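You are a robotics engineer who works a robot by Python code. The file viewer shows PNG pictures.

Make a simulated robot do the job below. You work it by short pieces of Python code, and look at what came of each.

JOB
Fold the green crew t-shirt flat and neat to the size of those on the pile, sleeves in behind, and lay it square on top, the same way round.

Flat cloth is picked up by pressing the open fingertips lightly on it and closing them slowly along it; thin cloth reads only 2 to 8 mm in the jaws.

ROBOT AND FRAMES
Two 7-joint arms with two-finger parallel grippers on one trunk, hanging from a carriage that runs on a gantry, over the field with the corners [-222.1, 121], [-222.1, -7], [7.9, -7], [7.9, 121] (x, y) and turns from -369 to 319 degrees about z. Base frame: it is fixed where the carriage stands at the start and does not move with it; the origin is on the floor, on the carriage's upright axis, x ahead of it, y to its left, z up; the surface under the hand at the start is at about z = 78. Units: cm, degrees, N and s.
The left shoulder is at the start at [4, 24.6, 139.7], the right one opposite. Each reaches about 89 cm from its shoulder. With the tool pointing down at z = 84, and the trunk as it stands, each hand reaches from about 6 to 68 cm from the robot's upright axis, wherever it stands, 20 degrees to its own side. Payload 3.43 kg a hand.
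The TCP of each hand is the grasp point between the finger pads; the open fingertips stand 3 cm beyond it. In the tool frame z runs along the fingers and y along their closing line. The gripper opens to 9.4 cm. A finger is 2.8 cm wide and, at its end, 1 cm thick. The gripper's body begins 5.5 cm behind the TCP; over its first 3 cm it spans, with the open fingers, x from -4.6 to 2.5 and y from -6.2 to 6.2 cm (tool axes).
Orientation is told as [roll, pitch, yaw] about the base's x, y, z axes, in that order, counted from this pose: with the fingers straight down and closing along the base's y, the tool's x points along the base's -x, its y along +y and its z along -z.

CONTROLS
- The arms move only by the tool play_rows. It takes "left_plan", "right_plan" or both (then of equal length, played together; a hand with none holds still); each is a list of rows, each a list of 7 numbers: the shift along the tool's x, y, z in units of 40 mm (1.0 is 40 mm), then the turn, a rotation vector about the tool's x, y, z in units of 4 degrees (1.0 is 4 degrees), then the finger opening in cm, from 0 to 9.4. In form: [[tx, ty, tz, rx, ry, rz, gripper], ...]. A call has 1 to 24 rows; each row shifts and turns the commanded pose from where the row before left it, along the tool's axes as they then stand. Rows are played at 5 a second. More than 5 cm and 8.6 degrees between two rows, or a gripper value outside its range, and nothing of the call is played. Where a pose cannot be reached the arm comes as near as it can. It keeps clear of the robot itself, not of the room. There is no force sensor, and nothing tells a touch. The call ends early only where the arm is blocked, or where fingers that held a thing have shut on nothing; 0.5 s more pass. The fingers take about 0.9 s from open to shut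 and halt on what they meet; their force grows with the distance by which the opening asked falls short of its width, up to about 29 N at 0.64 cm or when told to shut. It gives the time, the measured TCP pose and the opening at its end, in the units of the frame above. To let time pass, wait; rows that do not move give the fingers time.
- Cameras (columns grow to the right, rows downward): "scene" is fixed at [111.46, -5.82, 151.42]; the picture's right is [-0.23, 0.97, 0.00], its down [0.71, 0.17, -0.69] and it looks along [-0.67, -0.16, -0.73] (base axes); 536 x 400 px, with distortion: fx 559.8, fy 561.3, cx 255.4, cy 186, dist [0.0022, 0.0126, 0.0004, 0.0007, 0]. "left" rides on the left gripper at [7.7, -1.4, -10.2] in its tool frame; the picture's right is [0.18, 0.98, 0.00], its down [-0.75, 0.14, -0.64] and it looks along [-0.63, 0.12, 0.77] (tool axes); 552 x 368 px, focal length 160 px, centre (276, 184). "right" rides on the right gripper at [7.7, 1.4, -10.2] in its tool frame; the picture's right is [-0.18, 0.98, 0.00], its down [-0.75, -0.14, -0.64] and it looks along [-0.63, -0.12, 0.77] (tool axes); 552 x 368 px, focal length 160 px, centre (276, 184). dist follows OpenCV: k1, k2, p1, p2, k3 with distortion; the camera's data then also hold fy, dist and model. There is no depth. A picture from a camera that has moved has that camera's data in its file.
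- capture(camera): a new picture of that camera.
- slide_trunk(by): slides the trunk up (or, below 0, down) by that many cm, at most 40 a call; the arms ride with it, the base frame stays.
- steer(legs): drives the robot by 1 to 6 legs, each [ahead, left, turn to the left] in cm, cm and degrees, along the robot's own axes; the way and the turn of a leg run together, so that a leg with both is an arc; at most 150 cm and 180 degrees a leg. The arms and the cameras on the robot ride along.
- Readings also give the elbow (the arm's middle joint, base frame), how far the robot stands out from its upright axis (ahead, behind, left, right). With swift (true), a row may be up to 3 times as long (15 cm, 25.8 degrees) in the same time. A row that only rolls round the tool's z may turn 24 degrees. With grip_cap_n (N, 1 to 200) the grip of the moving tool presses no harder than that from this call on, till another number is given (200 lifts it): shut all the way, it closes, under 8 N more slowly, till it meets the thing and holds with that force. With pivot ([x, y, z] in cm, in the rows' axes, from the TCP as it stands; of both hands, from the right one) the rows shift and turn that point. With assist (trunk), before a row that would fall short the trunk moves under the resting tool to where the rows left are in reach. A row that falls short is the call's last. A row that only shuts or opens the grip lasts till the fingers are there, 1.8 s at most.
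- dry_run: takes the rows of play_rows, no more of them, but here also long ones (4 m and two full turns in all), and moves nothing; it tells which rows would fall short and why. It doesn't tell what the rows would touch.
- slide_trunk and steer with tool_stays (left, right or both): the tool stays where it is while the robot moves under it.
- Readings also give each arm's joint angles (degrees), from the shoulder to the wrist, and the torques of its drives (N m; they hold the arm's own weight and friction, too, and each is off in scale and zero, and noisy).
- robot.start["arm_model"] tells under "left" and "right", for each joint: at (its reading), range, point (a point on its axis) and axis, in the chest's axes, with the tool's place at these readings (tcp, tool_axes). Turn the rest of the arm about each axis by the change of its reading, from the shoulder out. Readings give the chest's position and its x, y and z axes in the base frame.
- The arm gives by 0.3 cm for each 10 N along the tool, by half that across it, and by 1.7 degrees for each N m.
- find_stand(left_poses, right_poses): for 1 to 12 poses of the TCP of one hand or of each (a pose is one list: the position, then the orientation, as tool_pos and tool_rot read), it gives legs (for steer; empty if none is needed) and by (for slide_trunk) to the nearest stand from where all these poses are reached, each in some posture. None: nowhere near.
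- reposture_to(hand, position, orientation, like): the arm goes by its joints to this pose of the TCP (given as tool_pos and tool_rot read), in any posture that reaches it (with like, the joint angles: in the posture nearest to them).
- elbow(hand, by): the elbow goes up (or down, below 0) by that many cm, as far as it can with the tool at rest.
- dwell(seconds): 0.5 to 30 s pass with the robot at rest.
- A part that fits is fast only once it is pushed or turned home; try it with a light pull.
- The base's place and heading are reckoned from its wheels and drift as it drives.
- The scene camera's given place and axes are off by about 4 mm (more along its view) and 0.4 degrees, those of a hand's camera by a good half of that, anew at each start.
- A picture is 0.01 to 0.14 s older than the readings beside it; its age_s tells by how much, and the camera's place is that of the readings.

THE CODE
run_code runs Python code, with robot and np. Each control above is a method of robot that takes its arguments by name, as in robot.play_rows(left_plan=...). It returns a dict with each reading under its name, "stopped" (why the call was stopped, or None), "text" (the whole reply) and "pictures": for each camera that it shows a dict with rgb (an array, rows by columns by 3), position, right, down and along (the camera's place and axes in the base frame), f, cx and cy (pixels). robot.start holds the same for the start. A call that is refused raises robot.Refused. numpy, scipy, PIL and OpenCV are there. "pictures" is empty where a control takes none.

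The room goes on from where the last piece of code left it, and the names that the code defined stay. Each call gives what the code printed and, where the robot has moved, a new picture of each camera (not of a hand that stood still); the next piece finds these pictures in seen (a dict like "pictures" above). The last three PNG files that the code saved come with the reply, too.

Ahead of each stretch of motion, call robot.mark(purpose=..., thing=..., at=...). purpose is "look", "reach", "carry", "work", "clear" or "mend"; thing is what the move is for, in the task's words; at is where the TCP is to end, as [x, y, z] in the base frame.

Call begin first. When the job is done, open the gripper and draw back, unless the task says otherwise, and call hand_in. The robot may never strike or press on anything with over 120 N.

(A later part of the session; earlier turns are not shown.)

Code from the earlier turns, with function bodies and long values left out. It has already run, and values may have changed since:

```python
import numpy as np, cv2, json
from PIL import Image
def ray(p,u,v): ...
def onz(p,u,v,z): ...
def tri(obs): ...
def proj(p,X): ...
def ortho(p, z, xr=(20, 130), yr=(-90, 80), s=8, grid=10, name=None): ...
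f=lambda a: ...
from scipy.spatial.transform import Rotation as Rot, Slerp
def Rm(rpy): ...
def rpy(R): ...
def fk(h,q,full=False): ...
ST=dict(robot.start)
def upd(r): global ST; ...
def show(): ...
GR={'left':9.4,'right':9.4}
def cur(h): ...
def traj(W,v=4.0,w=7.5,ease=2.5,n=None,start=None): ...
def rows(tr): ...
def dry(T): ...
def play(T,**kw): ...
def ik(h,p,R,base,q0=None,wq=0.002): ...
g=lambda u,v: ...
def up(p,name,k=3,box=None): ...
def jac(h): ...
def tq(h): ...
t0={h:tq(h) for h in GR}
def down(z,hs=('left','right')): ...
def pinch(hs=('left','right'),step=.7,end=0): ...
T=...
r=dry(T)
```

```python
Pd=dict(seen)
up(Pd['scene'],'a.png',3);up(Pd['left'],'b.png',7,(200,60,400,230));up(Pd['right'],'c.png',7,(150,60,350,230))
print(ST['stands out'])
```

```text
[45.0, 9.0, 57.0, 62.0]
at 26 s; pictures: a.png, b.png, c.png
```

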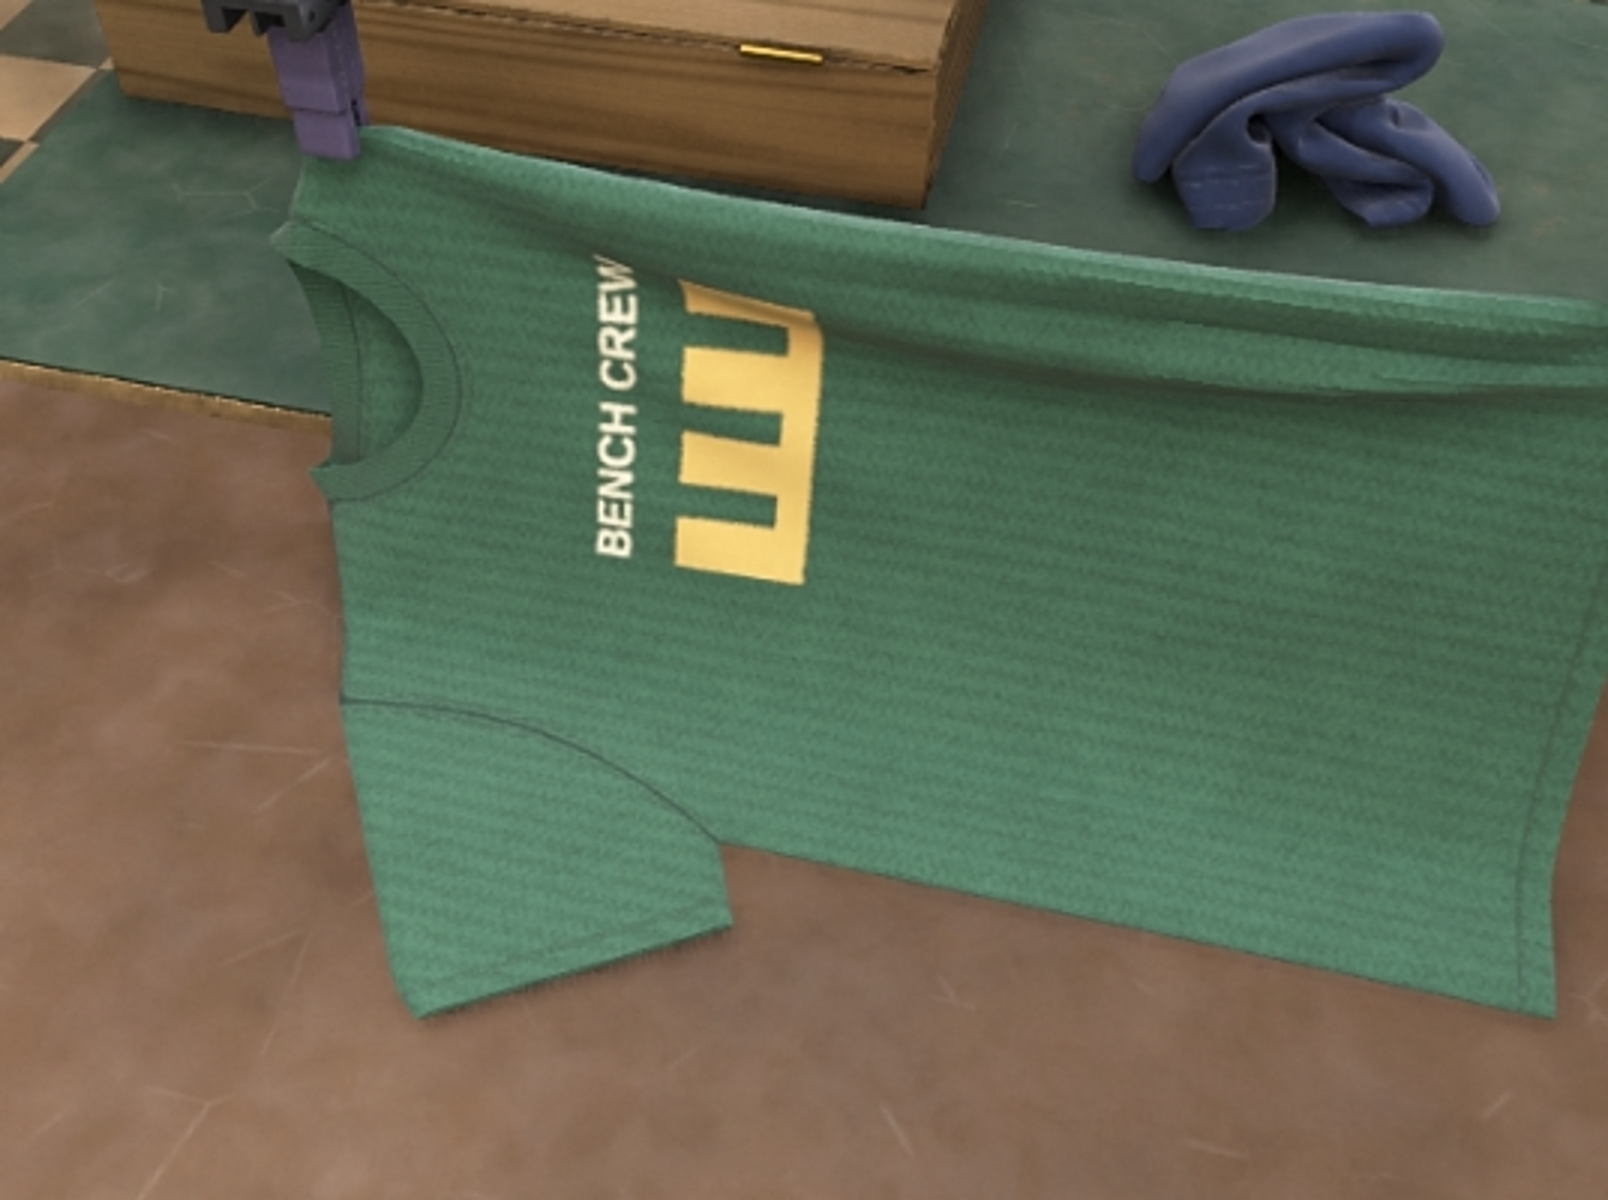

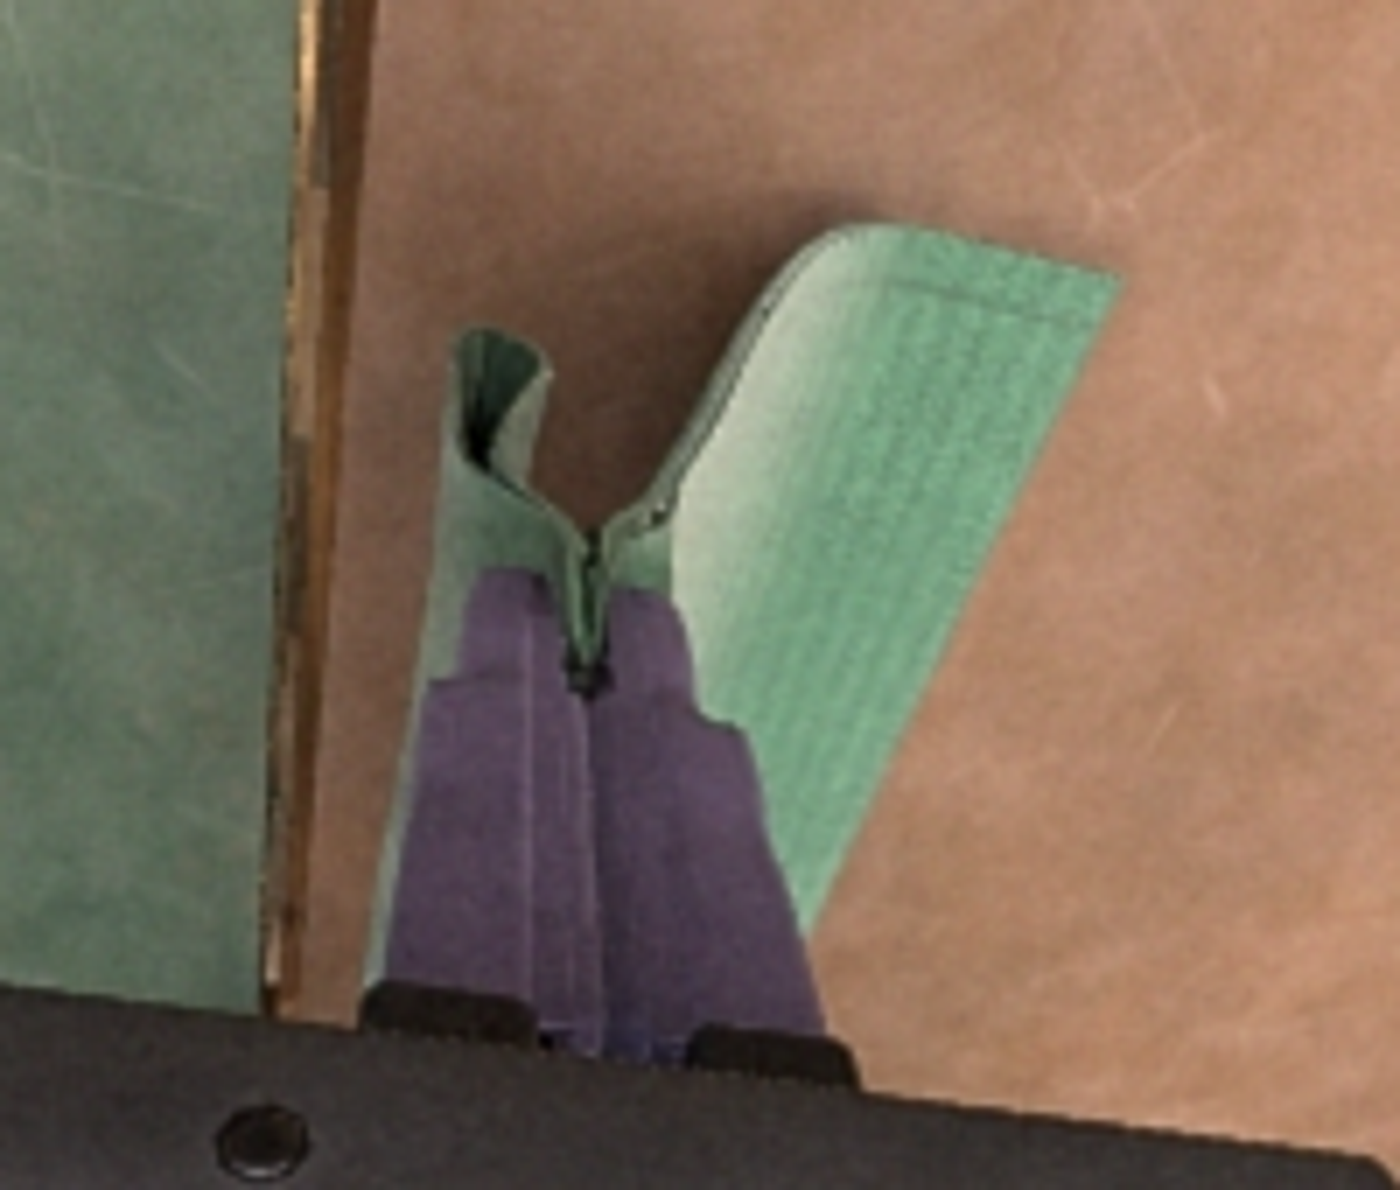

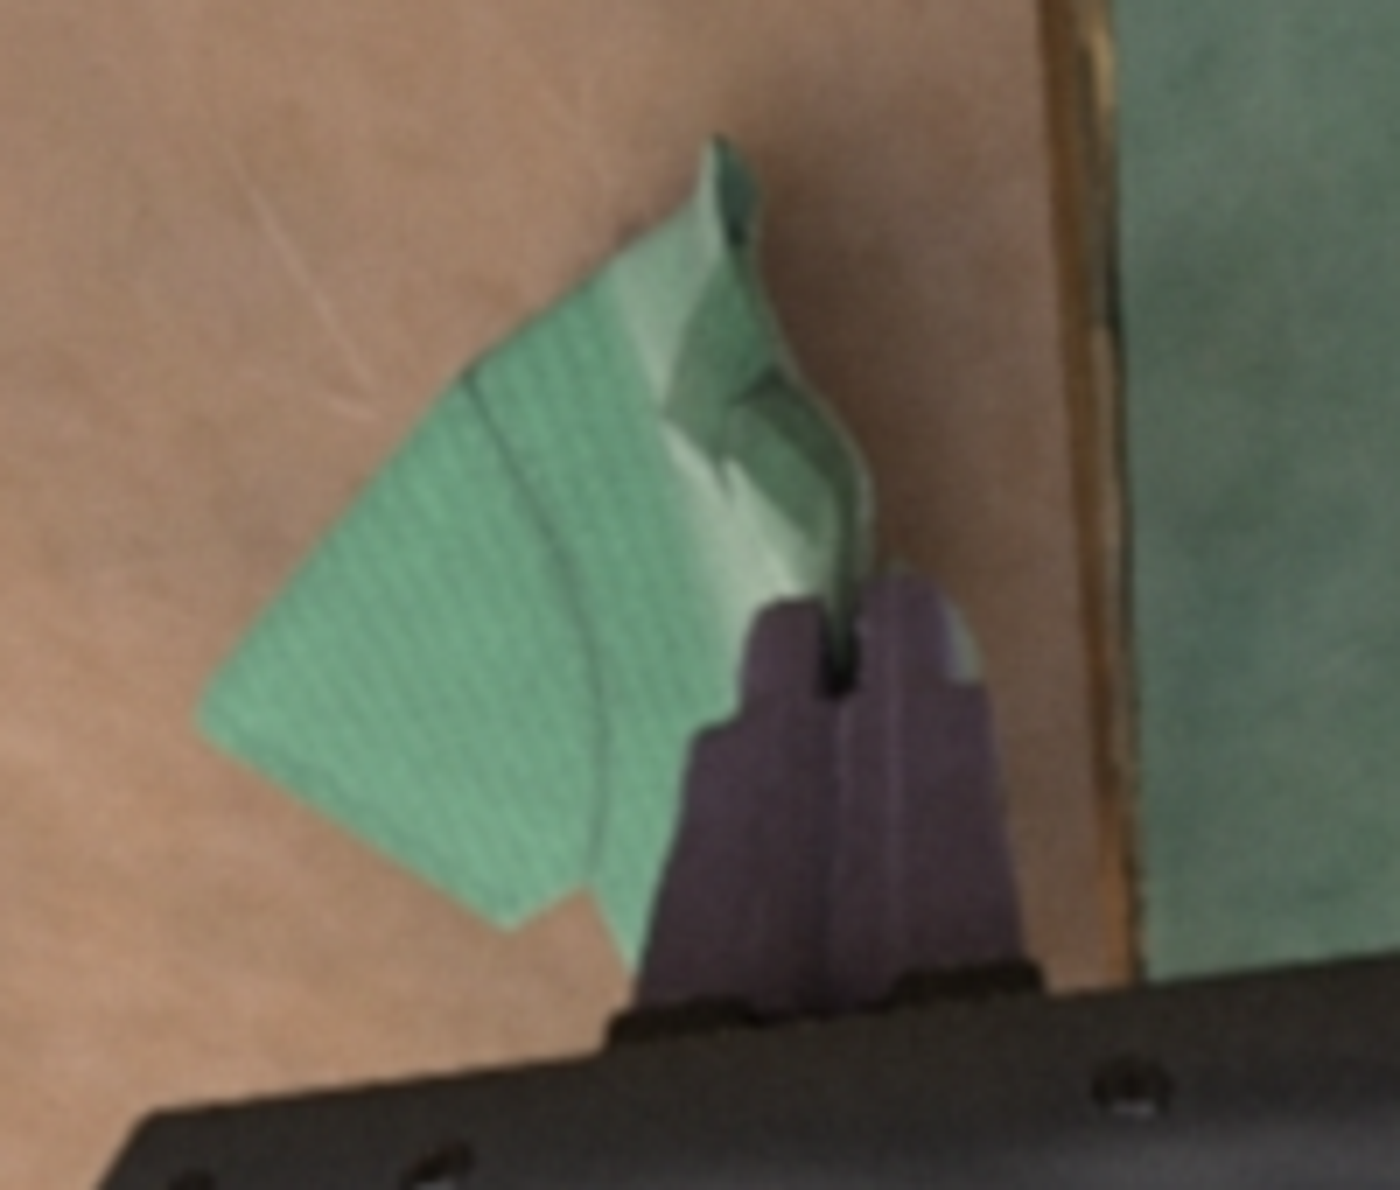

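```python
robot.mark(purpose='work',thing='green crew t-shirt, lift it clear to turn it face down',at=[20,19.3,133.5])
r=upd(robot.slide_trunk(by=26));print(r['stopped'])
Pe={c:robot.capture(camera=c)['pictures'][c] for c in('scene','left','right')}
r=upd(robot.steer(legs=[[-27,0,0]]));show()
up(Pe['scene'],'a.png',2)
```

```text
None
time_s 32.7
stopped None
left_tool_pos [19.67, 19.22, 133.74]
left_tool_rot [-0.2, 0.0, -89.9]
left_grip_width 0.4
left_joint angles [131.2, 50.5, -123.6, 126.5, -75.1, 20.1, 71.1]
left_elbow [3.2, 42.5, 165.9]
right_tool_pos [19.71, -43.56, 133.79]
right_tool_rot [0.1, -0.2, 90.4]
right_grip_width 0.4
right_joint angles [137.7, 65.3, -131.2, 121.1, -83.5, 17.4, 49.5]
right_elbow [-3.2, -61.1, 162.3]
robot x, y, heading [-19.51, -6.53, -0.3]
chest position [-19.66, -6.65, 151.7]
at 33 s; pictures: scene, right, left, a.png
```

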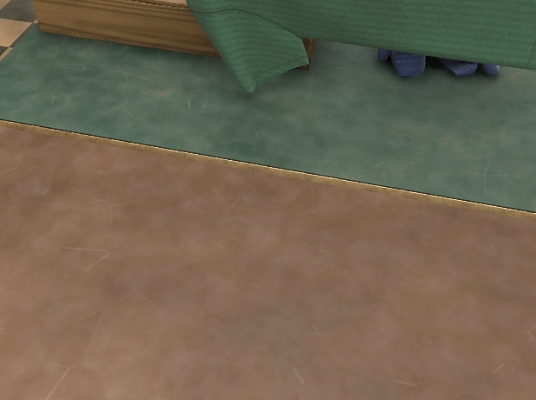

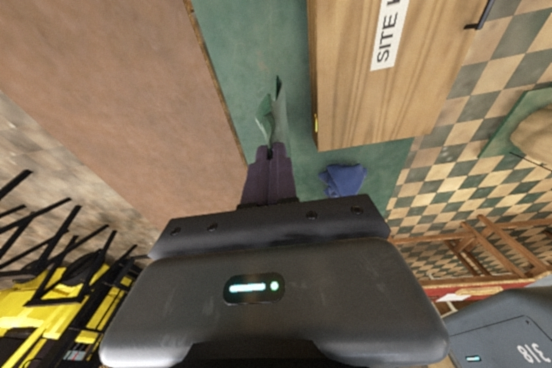

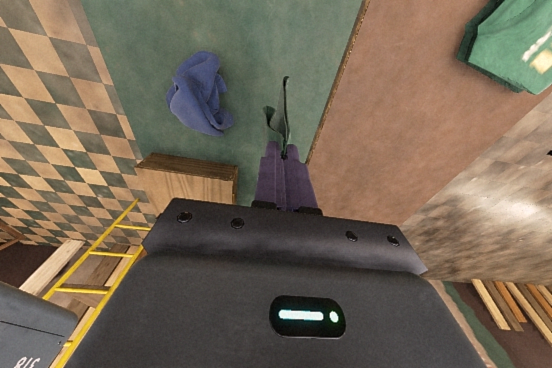

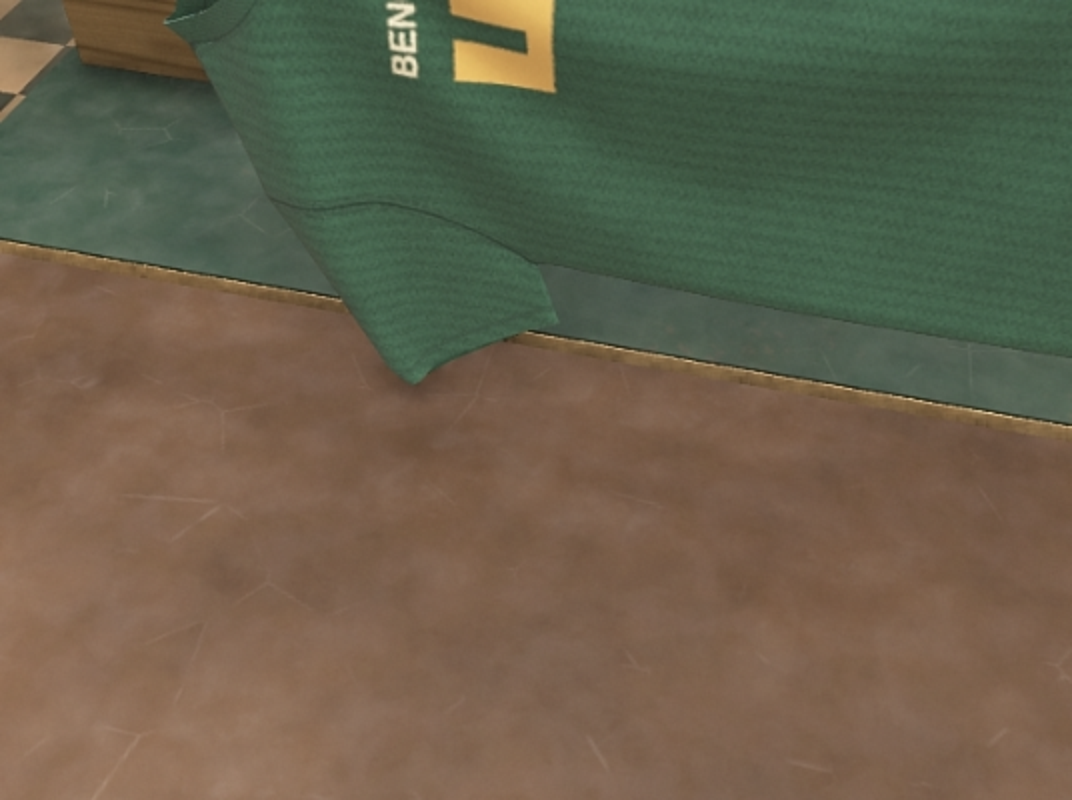

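```python
o,d=ray(seen['scene'],252,93);print(o+d*(19.7-o[0])/d[0])
robot.mark(purpose='work',thing='green crew t-shirt, lay it face down',at=[44.5,19.5,108.5])
T=traj({'left':[([22.5,19.5,129.3],[0,0,-90],None),([44.5,19.55,108.5],[0,0,-90],None)],'right':[([22.5,-43.9,129.3],[0,0,90],None),([44.5,-43.95,108.5],[0,0,90],None)]},v=2.4,ease=3)
r=dry(T)
if 'short' not in r['text']: play(T)
show()
```

```text
[ 19.7        -28.63416852  79.79978748]
18 rows; dry: every row is in reach
left err [-0.05 -0.06  0.  ] rot 0.1 grip 0.4
right err [-0.07  0.06  0.03] rot 0.1 grip 0.4
time_s 37.4
stopped None
left_tool_pos [44.45, 19.49, 108.5]
left_tool_rot [0.1, 0.0, -90.0]
left_grip_width 0.4
left_joint angles [84.6, 13.2, -128.1, 39.6, -58.4, 25.2, 35.5]
left_elbow [17.5, 23.3, 146.6]
right_tool_pos [44.43, -43.89, 108.53]
right_tool_rot [0.0, 0.0, 89.9]
right_grip_width 0.4
right_joint angles [81.7, 18.3, -129.5, 28.4, -59.3, 31.3, 21.8]
right_elbow [16.6, -39.6, 144.9]
robot x, y, heading [-19.55, -6.38, -0.1]
chest position [-19.73, -6.66, 151.66]
at 38 s; pictures: scene, right, left
```

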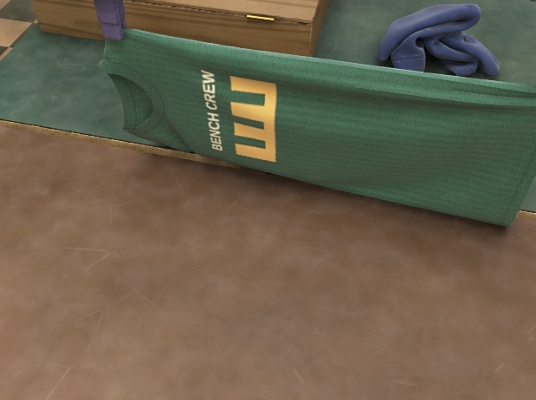

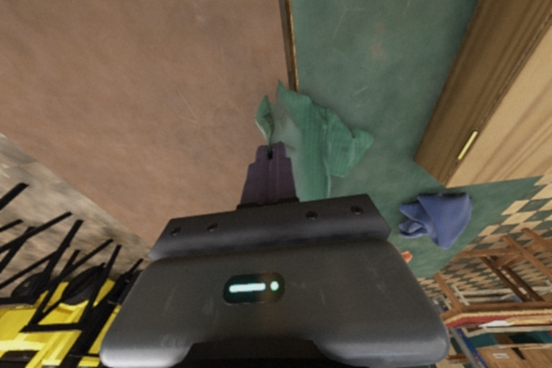

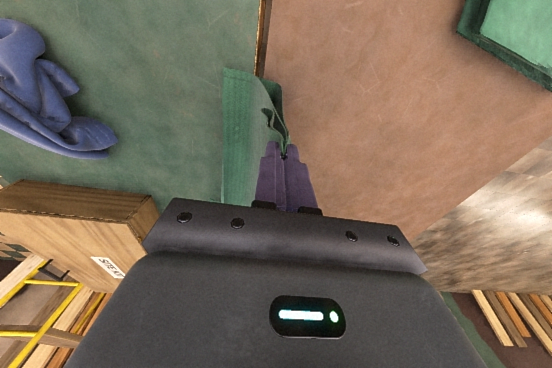

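```python
Pf=dict(seen)
up(Pf['left'],'b.png',7,(190,50,350,220));up(Pf['right'],'c.png',7,(230,60,400,220))
a=ortho(Pf['right'],78.3,xr=(10,60),yr=(-60,-5),s=14,grid=5)
b=ortho(Pf['left'],78.3,xr=(10,60),yr=(-15,35),s=14,grid=5)
Image.fromarray(np.hstack([b,a])).save('a.png')
```

```text
at 38 s; pictures: b.png, c.png, a.png
```

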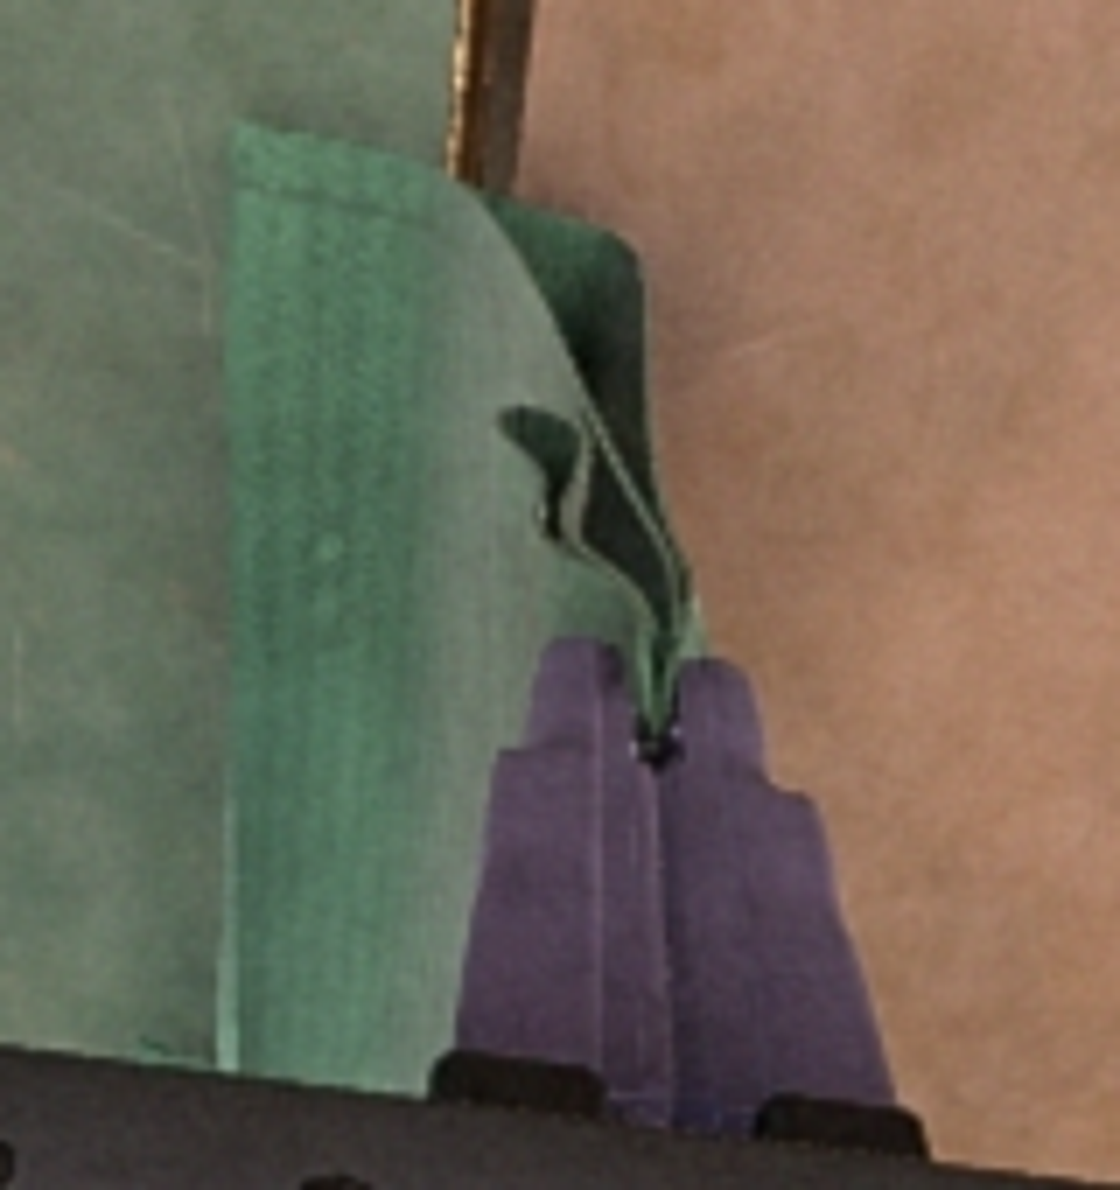

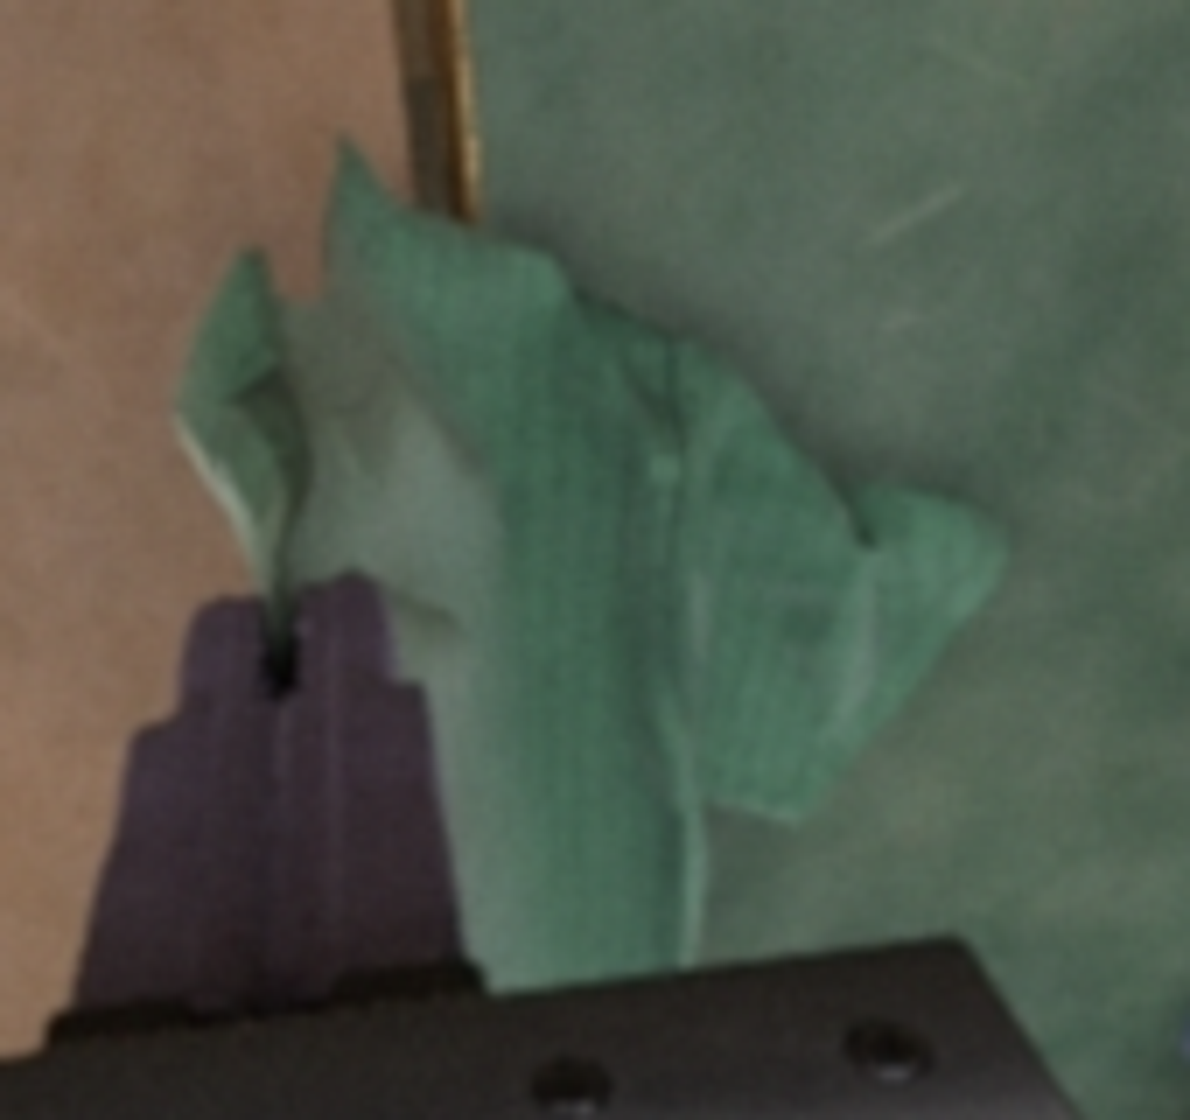

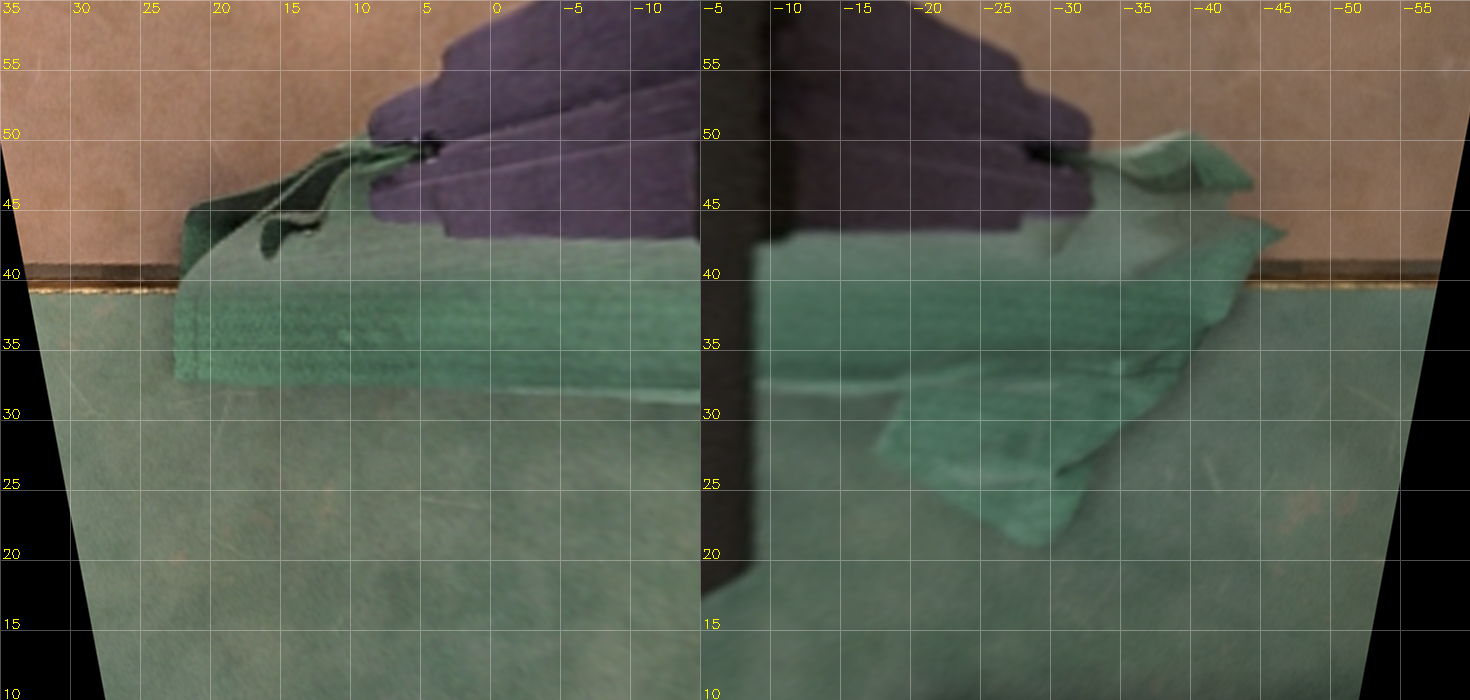

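```python
robot.mark(purpose='work',thing='green crew t-shirt, lay it face down',at=[62,19.5,98])
r=upd(robot.steer(legs=[[27.1,-0.2,0]],tool_stays='both'));print(r['text'][:300]);show()
T=traj({'left':[([54,19.55,105],[0,0,-90],None),([62.5,19.55,98],[0,0,-90],None)],'right':[([54,-43.95,105],[0,0,90],None),([62.5,-43.95,98],[0,0,90],None)]},v=2.4,ease=3)
r=dry(T)
if 'short' not in r['text']: play(T)
show()
```

```text
time_s: 43.9
left_tool_pos: [44.72, 19.47, 108.5]
left_tool_rot: [0.1, 0.0, -90.0]
left_grip_width: 0.4
left_joint angles: [89.9, 49.9, -123.6, 115.9, -59.1, -14.2, 62.2]
left_joint torques: [15.51, 0.99, 6.45, 2.02, -0.26, -0.25, -0.08]
left_elbow: [35.5, 42.1, 149.9]
right_tool_pos: [44.67, -44.0,
time_s 43.9
stopped None
left_tool_pos [44.72, 19.47, 108.5]
left_tool_rot [0.1, 0.0, -90.0]
left_grip_width 0.4
left_joint angles [89.9, 49.9, -123.6, 115.9, -59.1, -14.2, 62.2]
left_elbow [35.5, 42.1, 149.9]
right_tool_pos [44.67, -44.0, 108.48]
right_tool_rot [-0.1, 0.0, 89.8]
right_grip_width 0.4
right_joint angles [88.8, 66.6, -121.2, 111.7, -59.6, -12.0, 42.1]
right_elbow [27.4, -61.4, 149.81]
robot x, y, heading [7.6, -6.43, -0.2]
chest position [7.63, -6.75, 151.72]
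12 rows; dry: every row is in reach
left err [-0.05 -0.03  0.  ] rot 0.1 grip 0.4
right err [ 0.03  0.03 -0.02] rot 0.1 grip 0.4
time_s 47.2
stopped None
left_tool_pos [62.45, 19.52, 98.0]
left_tool_rot [0.1, 0.0, -90.0]
left_grip_width 0.4
left_joint angles [76.2, 24.6, -122.9, 60.4, -50.0, 6.4, 42.0]
left_elbow [42.3, 29.5, 142.5]
right_tool_pos [62.53, -43.92, 97.98]
right_tool_rot [0.0, 0.0, 89.9]
right_grip_width 0.4
right_joint angles [74.1, 33.3, -119.9, 54.5, -50.2, 9.6, 28.5]
right_elbow [39.9, -47.7, 142.0]
robot x, y, heading [7.6, -6.43, -0.2]
chest position [7.64, -6.75, 151.7]
at 47 s; pictures: scene, right, left
```

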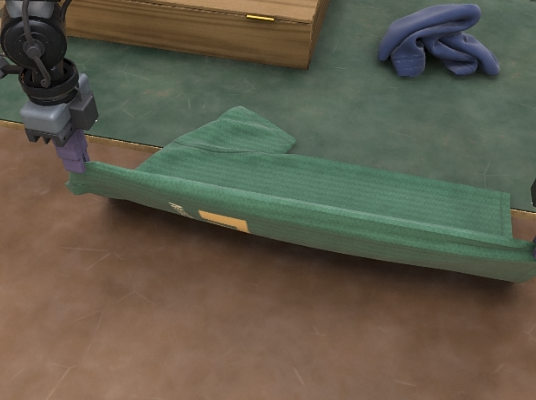

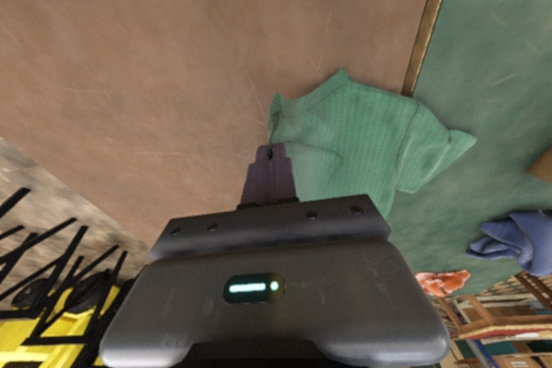

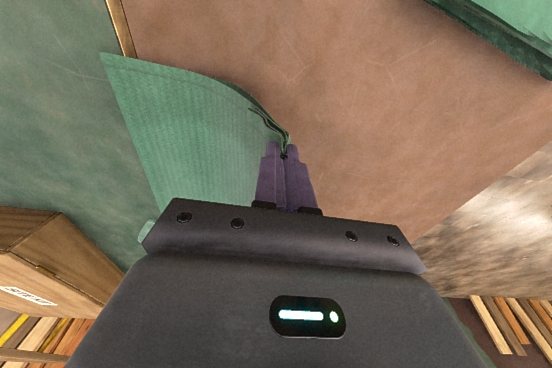

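```python
Pg=dict(seen)
up(Pg['scene'],'b.png',3,(0,60,536,320));up(Pg['right'],'c.png',6,(240,50,490,220))
a=ortho(Pg['right'],78.3,xr=(15,75),yr=(-60,-5),s=14,grid=5)
b=ortho(Pg['left'],78.3,xr=(15,75),yr=(-15,35),s=14,grid=5)
Image.fromarray(np.hstack([b,a])).save('a.png')
for cz in(122,118,114):
  for tilt in(0,10,18):
    B=(7.6,-6.7,0,cz);Rt=Rot.from_euler('y',tilt,degrees=True).as_matrix()
    print(cz,tilt,ik('left',[74,19.5,82],Rt@Rm([0,0,-90]),B),ik('right',[74,-44,82],Rt@Rm([0,0,90]),B))
```

```text
122 0 (array([  88.,    8., -138.,   34.,  -55.,   37.,   39.]), np.float64(0.0), np.float64(0.0), array([ 45.,  21., 118.])) (array([  86.,   14., -146.,   27.,  -51.,   45.,   32.]), np.float64(0.0), np.float64(0.0), array([ 45., -38., 117.]))
122 10 (array([  84.,    3., -146.,   22.,  -59.,   50.,   35.]), np.float64(0.94), np.float64(5.0), array([ 45.,  18., 116.])) (array([  83.,   12., -146.,   20.,  -58.,   50.,   26.]), np.float64(1.29), np.float64(6.8), array([ 45., -37., 115.]))
122 18 (array([  84.,    3., -146.,   23.,  -60.,   52.,   34.]), np.float64(1.97), np.float64(10.7), array([ 45.,  18., 116.])) (array([  84.,   12., -146.,   21.,  -60.,   50.,   24.]), np.float64(2.34), np.float64(12.6), array([ 45., -37., 116.]))
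118 0 (array([  92.,   11., -133.,   38.,  -61.,   34.,   36.]), np.float64(0.0), np.float64(0.0), array([ 45.,  22., 117.])) (array([  91.,   17., -141.,   32.,  -58.,   42.,   27.]), np.float64(0.0), np.float64(0.0), array([ 45., -39., 116.]))
118 10 (array([  88.,    3., -146.,   24.,  -64.,   52.,   32.]), np.float64(0.74), np.float64(4.1), array([ 45.,  18., 114.])) (array([  87.,   12., -146.,   22.,  -63.,   51.,   22.]), np.float64(1.09), np.float64(6.0), array([ 45., -37., 114.]))
118 18 (array([  89.,    3., -146.,   25.,  -65.,   54.,   31.]), np.float64(1.77), np.float64(9.9), array([ 45.,  18., 115.])) (array([  88.,   12., -146.,   23.,  -66.,   51.,   21.]), np.float64(2.14), np.float64(11.9), array([ 45., -37., 114.]))
114 0 (array([  96.,   13., -131.,   41.,  -66.,   33.,   34.]), np.float64(0.0), np.float64(0.0), array([ 45.,  23., 116.])) (array([  95.,   18., -138.,   34.,  -64.,   40.,   24.]), np.float64(0.0), np.float64(0.0), array([ 45., -40., 115.]))
114 10 (array([  92.,    3., -146.,   26.,  -68.,   54.,   29.]), np.float64(0.64), np.float64(3.6), array([ 46.,  18., 113.])) (array([  92.,   12., -146.,   24.,  -68.,   52.,   19.]), np.float64(1.0), np.float64(5.6), array([ 45., -37., 112.]))
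114 18 (array([  93.,    4., -146.,   27.,  -70.,   55.,   28.]), np.float64(1.66), np.float64(9.5), array([ 46.,  18., 113.])) (array([  92.,   12., -146.,   25.,  -70.,   52.,   18.]), np.float64(2.04), np.float64(11.5), array([ 45., -37., 112.]))
at 47 s; pictures: b.png, c.png, a.png
```

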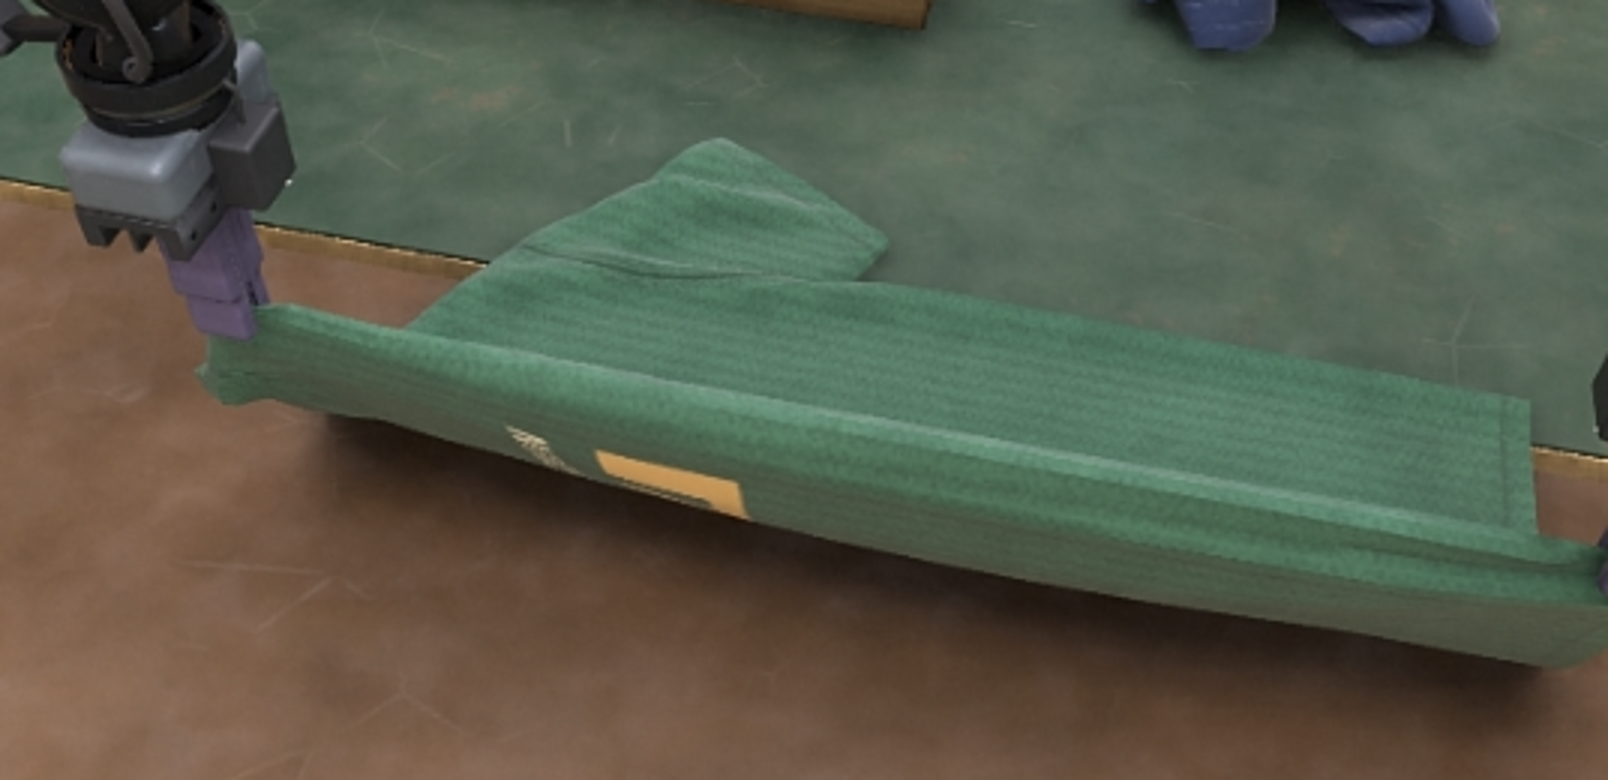

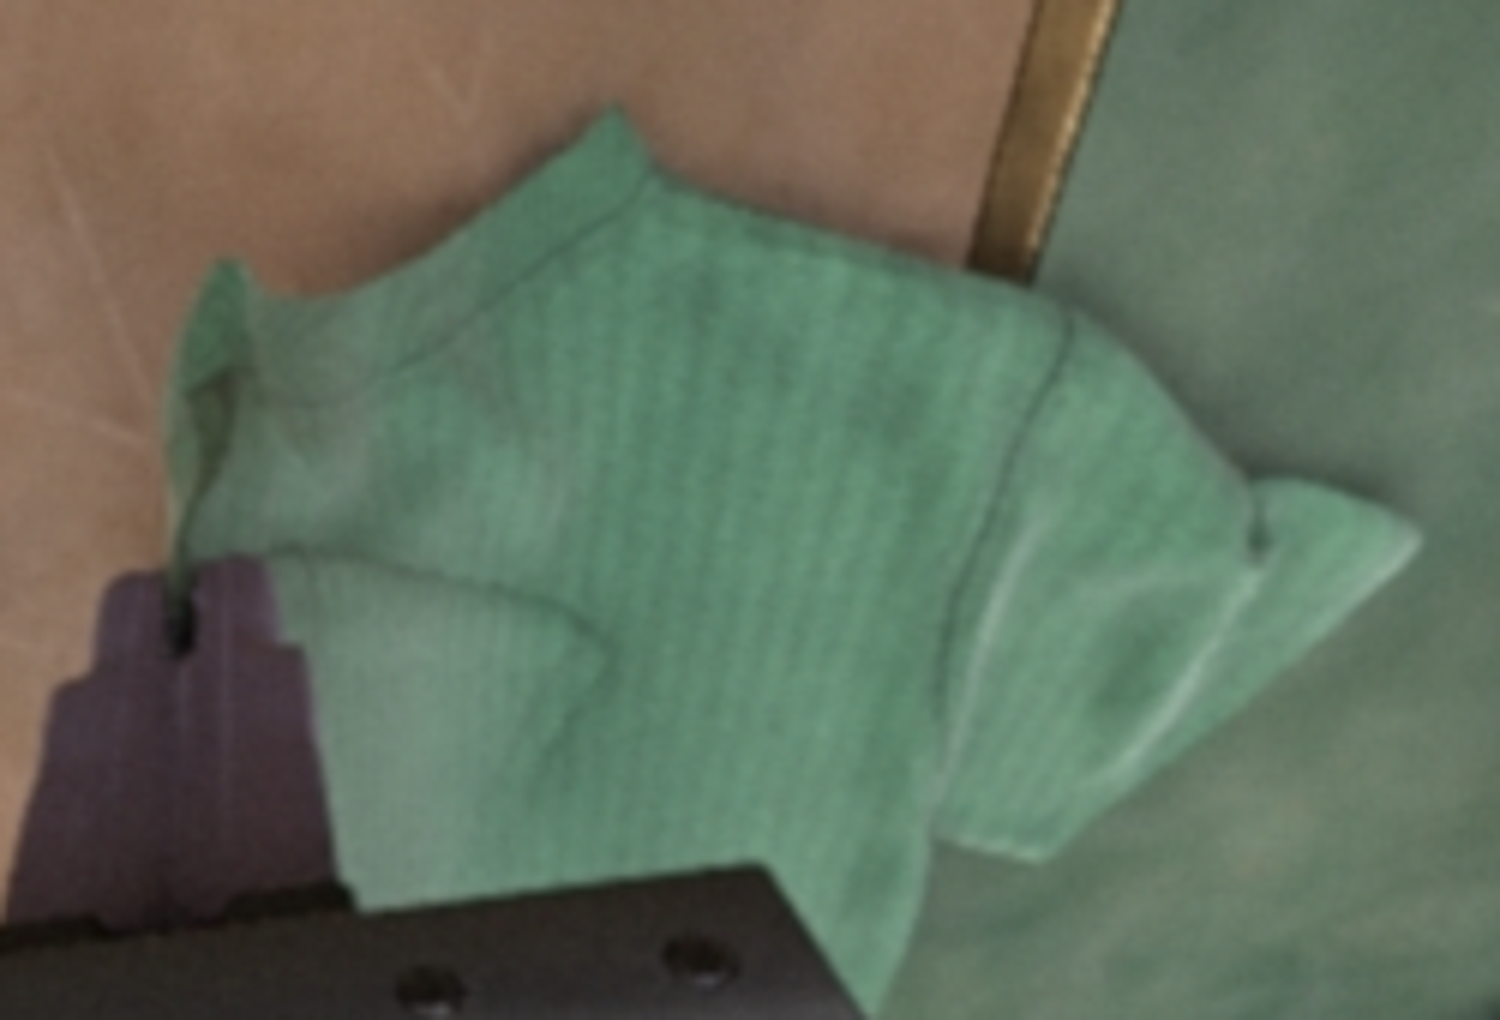

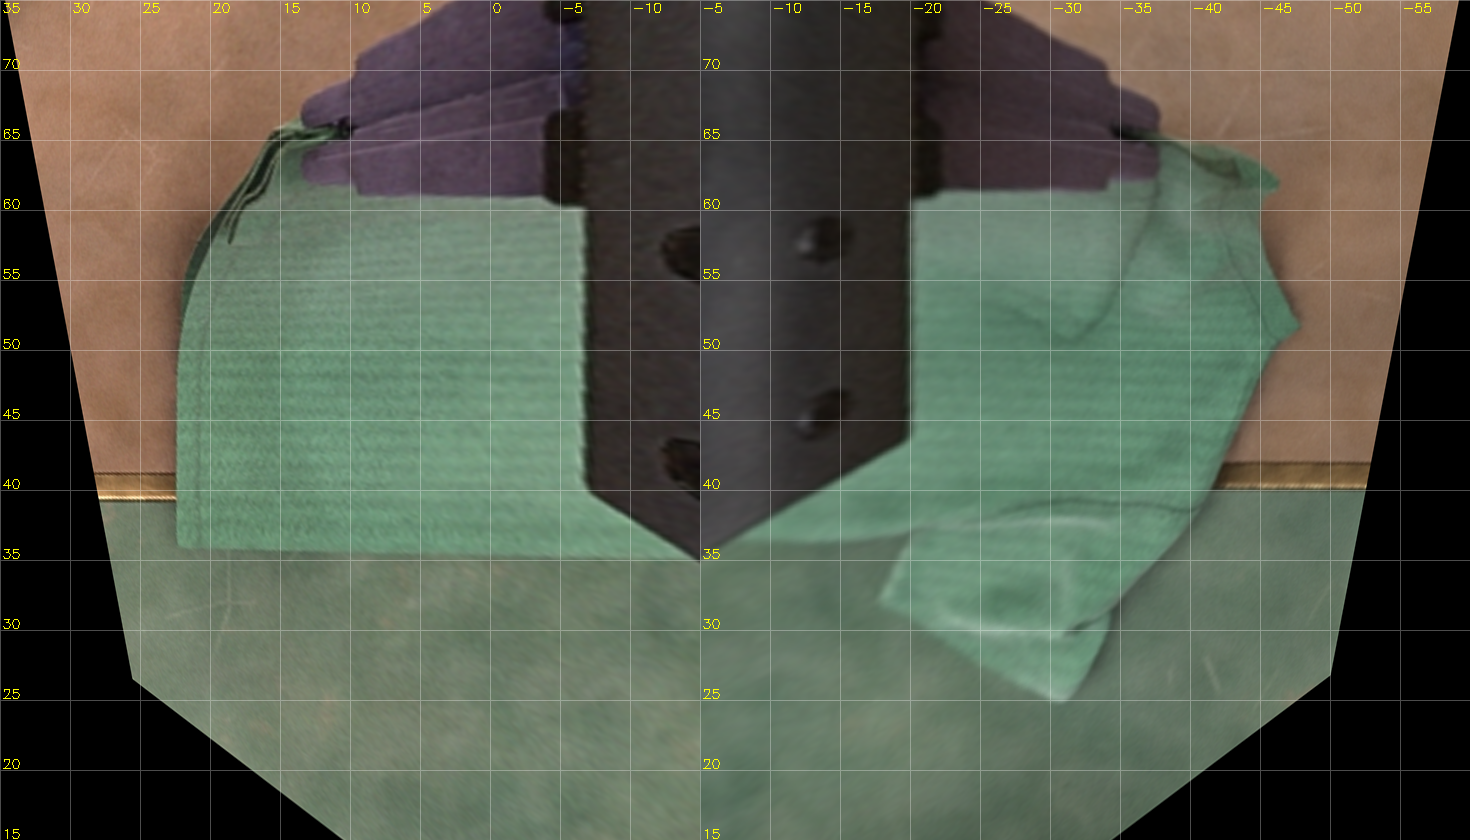

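```python
robot.mark(purpose='work',thing='green crew t-shirt, lay it face down',at=[72.8,19.5,82])
r=upd(robot.slide_trunk(by=-25.5,tool_stays='both'));print(r['stopped'],ST['chest position'])
T=traj({'left':[([69.5,19.55,90],[0,0,-90],None),([72.8,19.4,82.2],[0,0,-90],None)],'right':[([69.5,-43.95,90],[0,0,90],None),([72.8,-43.8,82.2],[0,0,90],None)]},v=2.4,ease=3)
r=dry(T)
if 'short' not in r['text']: play(T)
show()
```

```text
None [7.65, -6.75, 126.3]
11 rows; dry: every row is in reach
left err [-0.03 -0.01 -0.03] rot 0.1 grip 0.4
right err [-0.04 -0.05 -0.07] rot 0.3 grip 0.4
time_s 55.2
stopped None
left_tool_pos [72.77, 19.39, 82.17]
left_tool_rot [-0.1, 0.0, -90.0]
left_grip_width 0.4
left_joint angles [81.0, 8.1, -129.9, 27.8, -59.4, 30.3, 31.4]
left_elbow [44.8, 20.2, 118.8]
right_tool_pos [72.76, -43.85, 82.13]
right_tool_rot [0.1, 0.0, 90.3]
right_grip_width 0.4
right_joint angles [78.0, 12.1, -140.5, 17.3, -54.1, 43.3, 25.2]
right_elbow [43.9, -36.5, 116.8]
robot x, y, heading [7.61, -6.43, -0.2]
chest position [7.64, -6.75, 126.15]
at 55 s; pictures: scene, right, left
```

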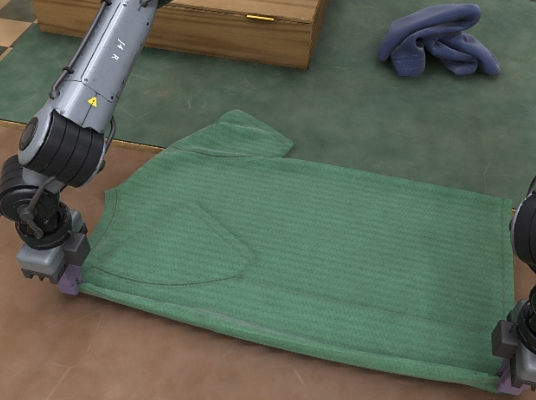

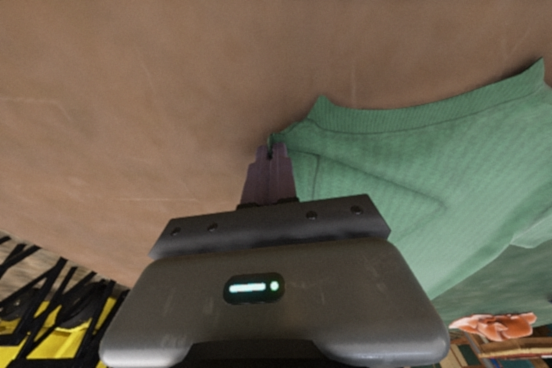

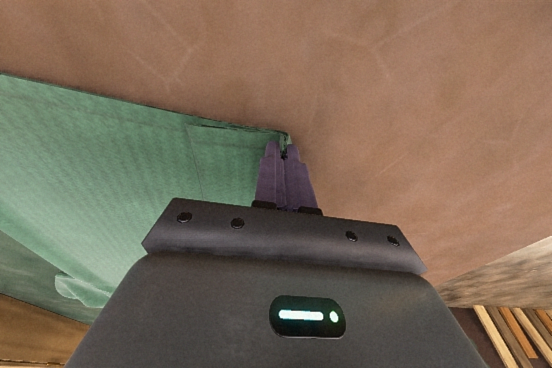

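```python
def Ry(a): return Rot.from_euler('y',a,degrees=True).as_matrix()
def Rz(a): return Rot.from_euler('z',a,degrees=True).as_matrix()
def Rx(a): return Rot.from_euler('x',a,degrees=True).as_matrix()
RL,RR=Rm([0,0,-90]),Rm([0,0,90])
Ph=dict(seen)
robot.mark(purpose='clear',thing='green crew t-shirt',at=[74.5,19.4,90])
T=traj({'left':[([74.4,19.4,82.5],Ry(-6)@RL,4.5)],'right':[([74.4,-43.8,82.5],Ry(-6)@RR,4.5)]},n=4,ease=0)
T2=traj({'left':[([74,19.6,89],Ry(-8)@RL,4.5),([58,20,97],RL,4.5),([39.5,20,91],RL,4.2)],'right':[([74,-43.8,89],Ry(-8)@RR,4.5),([53,-37,97],RR,4.5),([29,-29,91],RR,4.2)]},v=4.2,start={h:T[h][-1] for h in T})
TT={h:T[h]+[T[h][-1]]+T2[h][1:] for h in T}
r=dry(TT)
if 'short' not in r['text']:
    play({h:T[h]+[T[h][-1]]+T2[h][1:] for h in T})
show()
```

```text
21 rows; dry: right hand would fall short: row 19, 20, 21 (row 19: joint 4, 5 at its end (1 is at the shoulder); short by 1.7 cm and 0.0 degrees; the last pose is in reach with the trunk moved by 5.0 cm; with assist the robot looks for a place from which the rows are in reach)
time_s 55.2
stopped None
left_tool_pos [72.77, 19.39, 82.17]
left_tool_rot [-0.1, 0.0, -90.0]
left_grip_width 0.4
left_joint angles [81.0, 8.1, -129.9, 27.8, -59.4, 30.3, 31.4]
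left_elbow [44.8, 20.2, 118.8]
right_tool_pos [72.76, -43.85, 82.13]
right_tool_rot [0.1, 0.0, 90.3]
right_grip_width 0.4
right_joint angles [78.0, 12.1, -140.5, 17.3, -54.1, 43.3, 25.2]
right_elbow [43.9, -36.5, 116.8]
robot x, y, heading [7.61, -6.43, -0.2]
chest position [7.64, -6.75, 126.15]
at 55 s; pictures: scene
```

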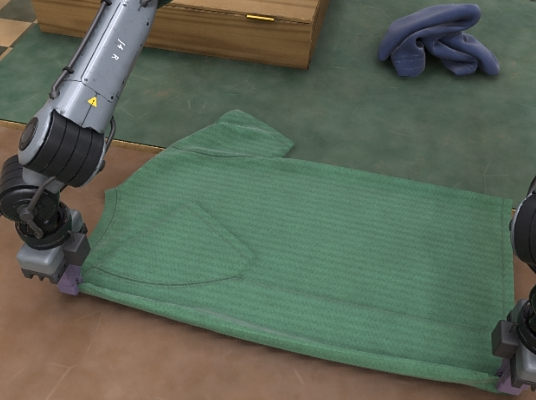

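```python
robot.mark(purpose='clear',thing='green crew t-shirt',at=[74.4,19.4,88.5])
play({h:T[h]+[T[h][-1]] for h in T})
r=upd(robot.slide_trunk(by=6.5))
robot.mark(purpose='reach',thing='green crew t-shirt, second sleeve and hem corner',at=[39,20,87])
T2=traj({'left':[([58,20,94],RL,4.5),([39,20,88],RL,4.2)],'right':[([53,-37,94],RR,4.5),([28.5,-29,88],RR,4.2)]},v=4.2)
r=dry(T2)
if 'short' not in r['text']: play(T2)
show()
```

```text
left err [-0.01  0.    0.01] rot 0.2 grip 4.53
right err [-0.02  0.    0.  ] rot 0.2 grip 4.5
14 rows; dry: every row is in reach
left err [-0.03 -0.04  0.23] rot 0.1 grip 4.22
right err [0.04 0.05 0.11] rot 0.4 grip 4.2
time_s 61.2
stopped None
left_tool_pos [38.97, 19.96, 88.23]
left_tool_rot [0.0, 0.1, -89.9]
left_grip_width 4.22
left_joint angles [85.1, 54.9, -123.4, 123.6, -59.0, -22.2, 63.5]
left_elbow [33.1, 44.1, 129.2]
right_tool_pos [28.54, -28.95, 88.11]
right_tool_rot [-0.1, 0.3, 89.8]
right_grip_width 4.2
right_joint angles [68.9, 51.9, -114.9, 136.6, -68.9, -38.8, 80.4]
right_elbow [32.7, -56.3, 123.2]
robot x, y, heading [7.61, -6.43, -0.3]
chest position [7.65, -6.75, 132.78]
at 61 s; pictures: scene, right, left
```

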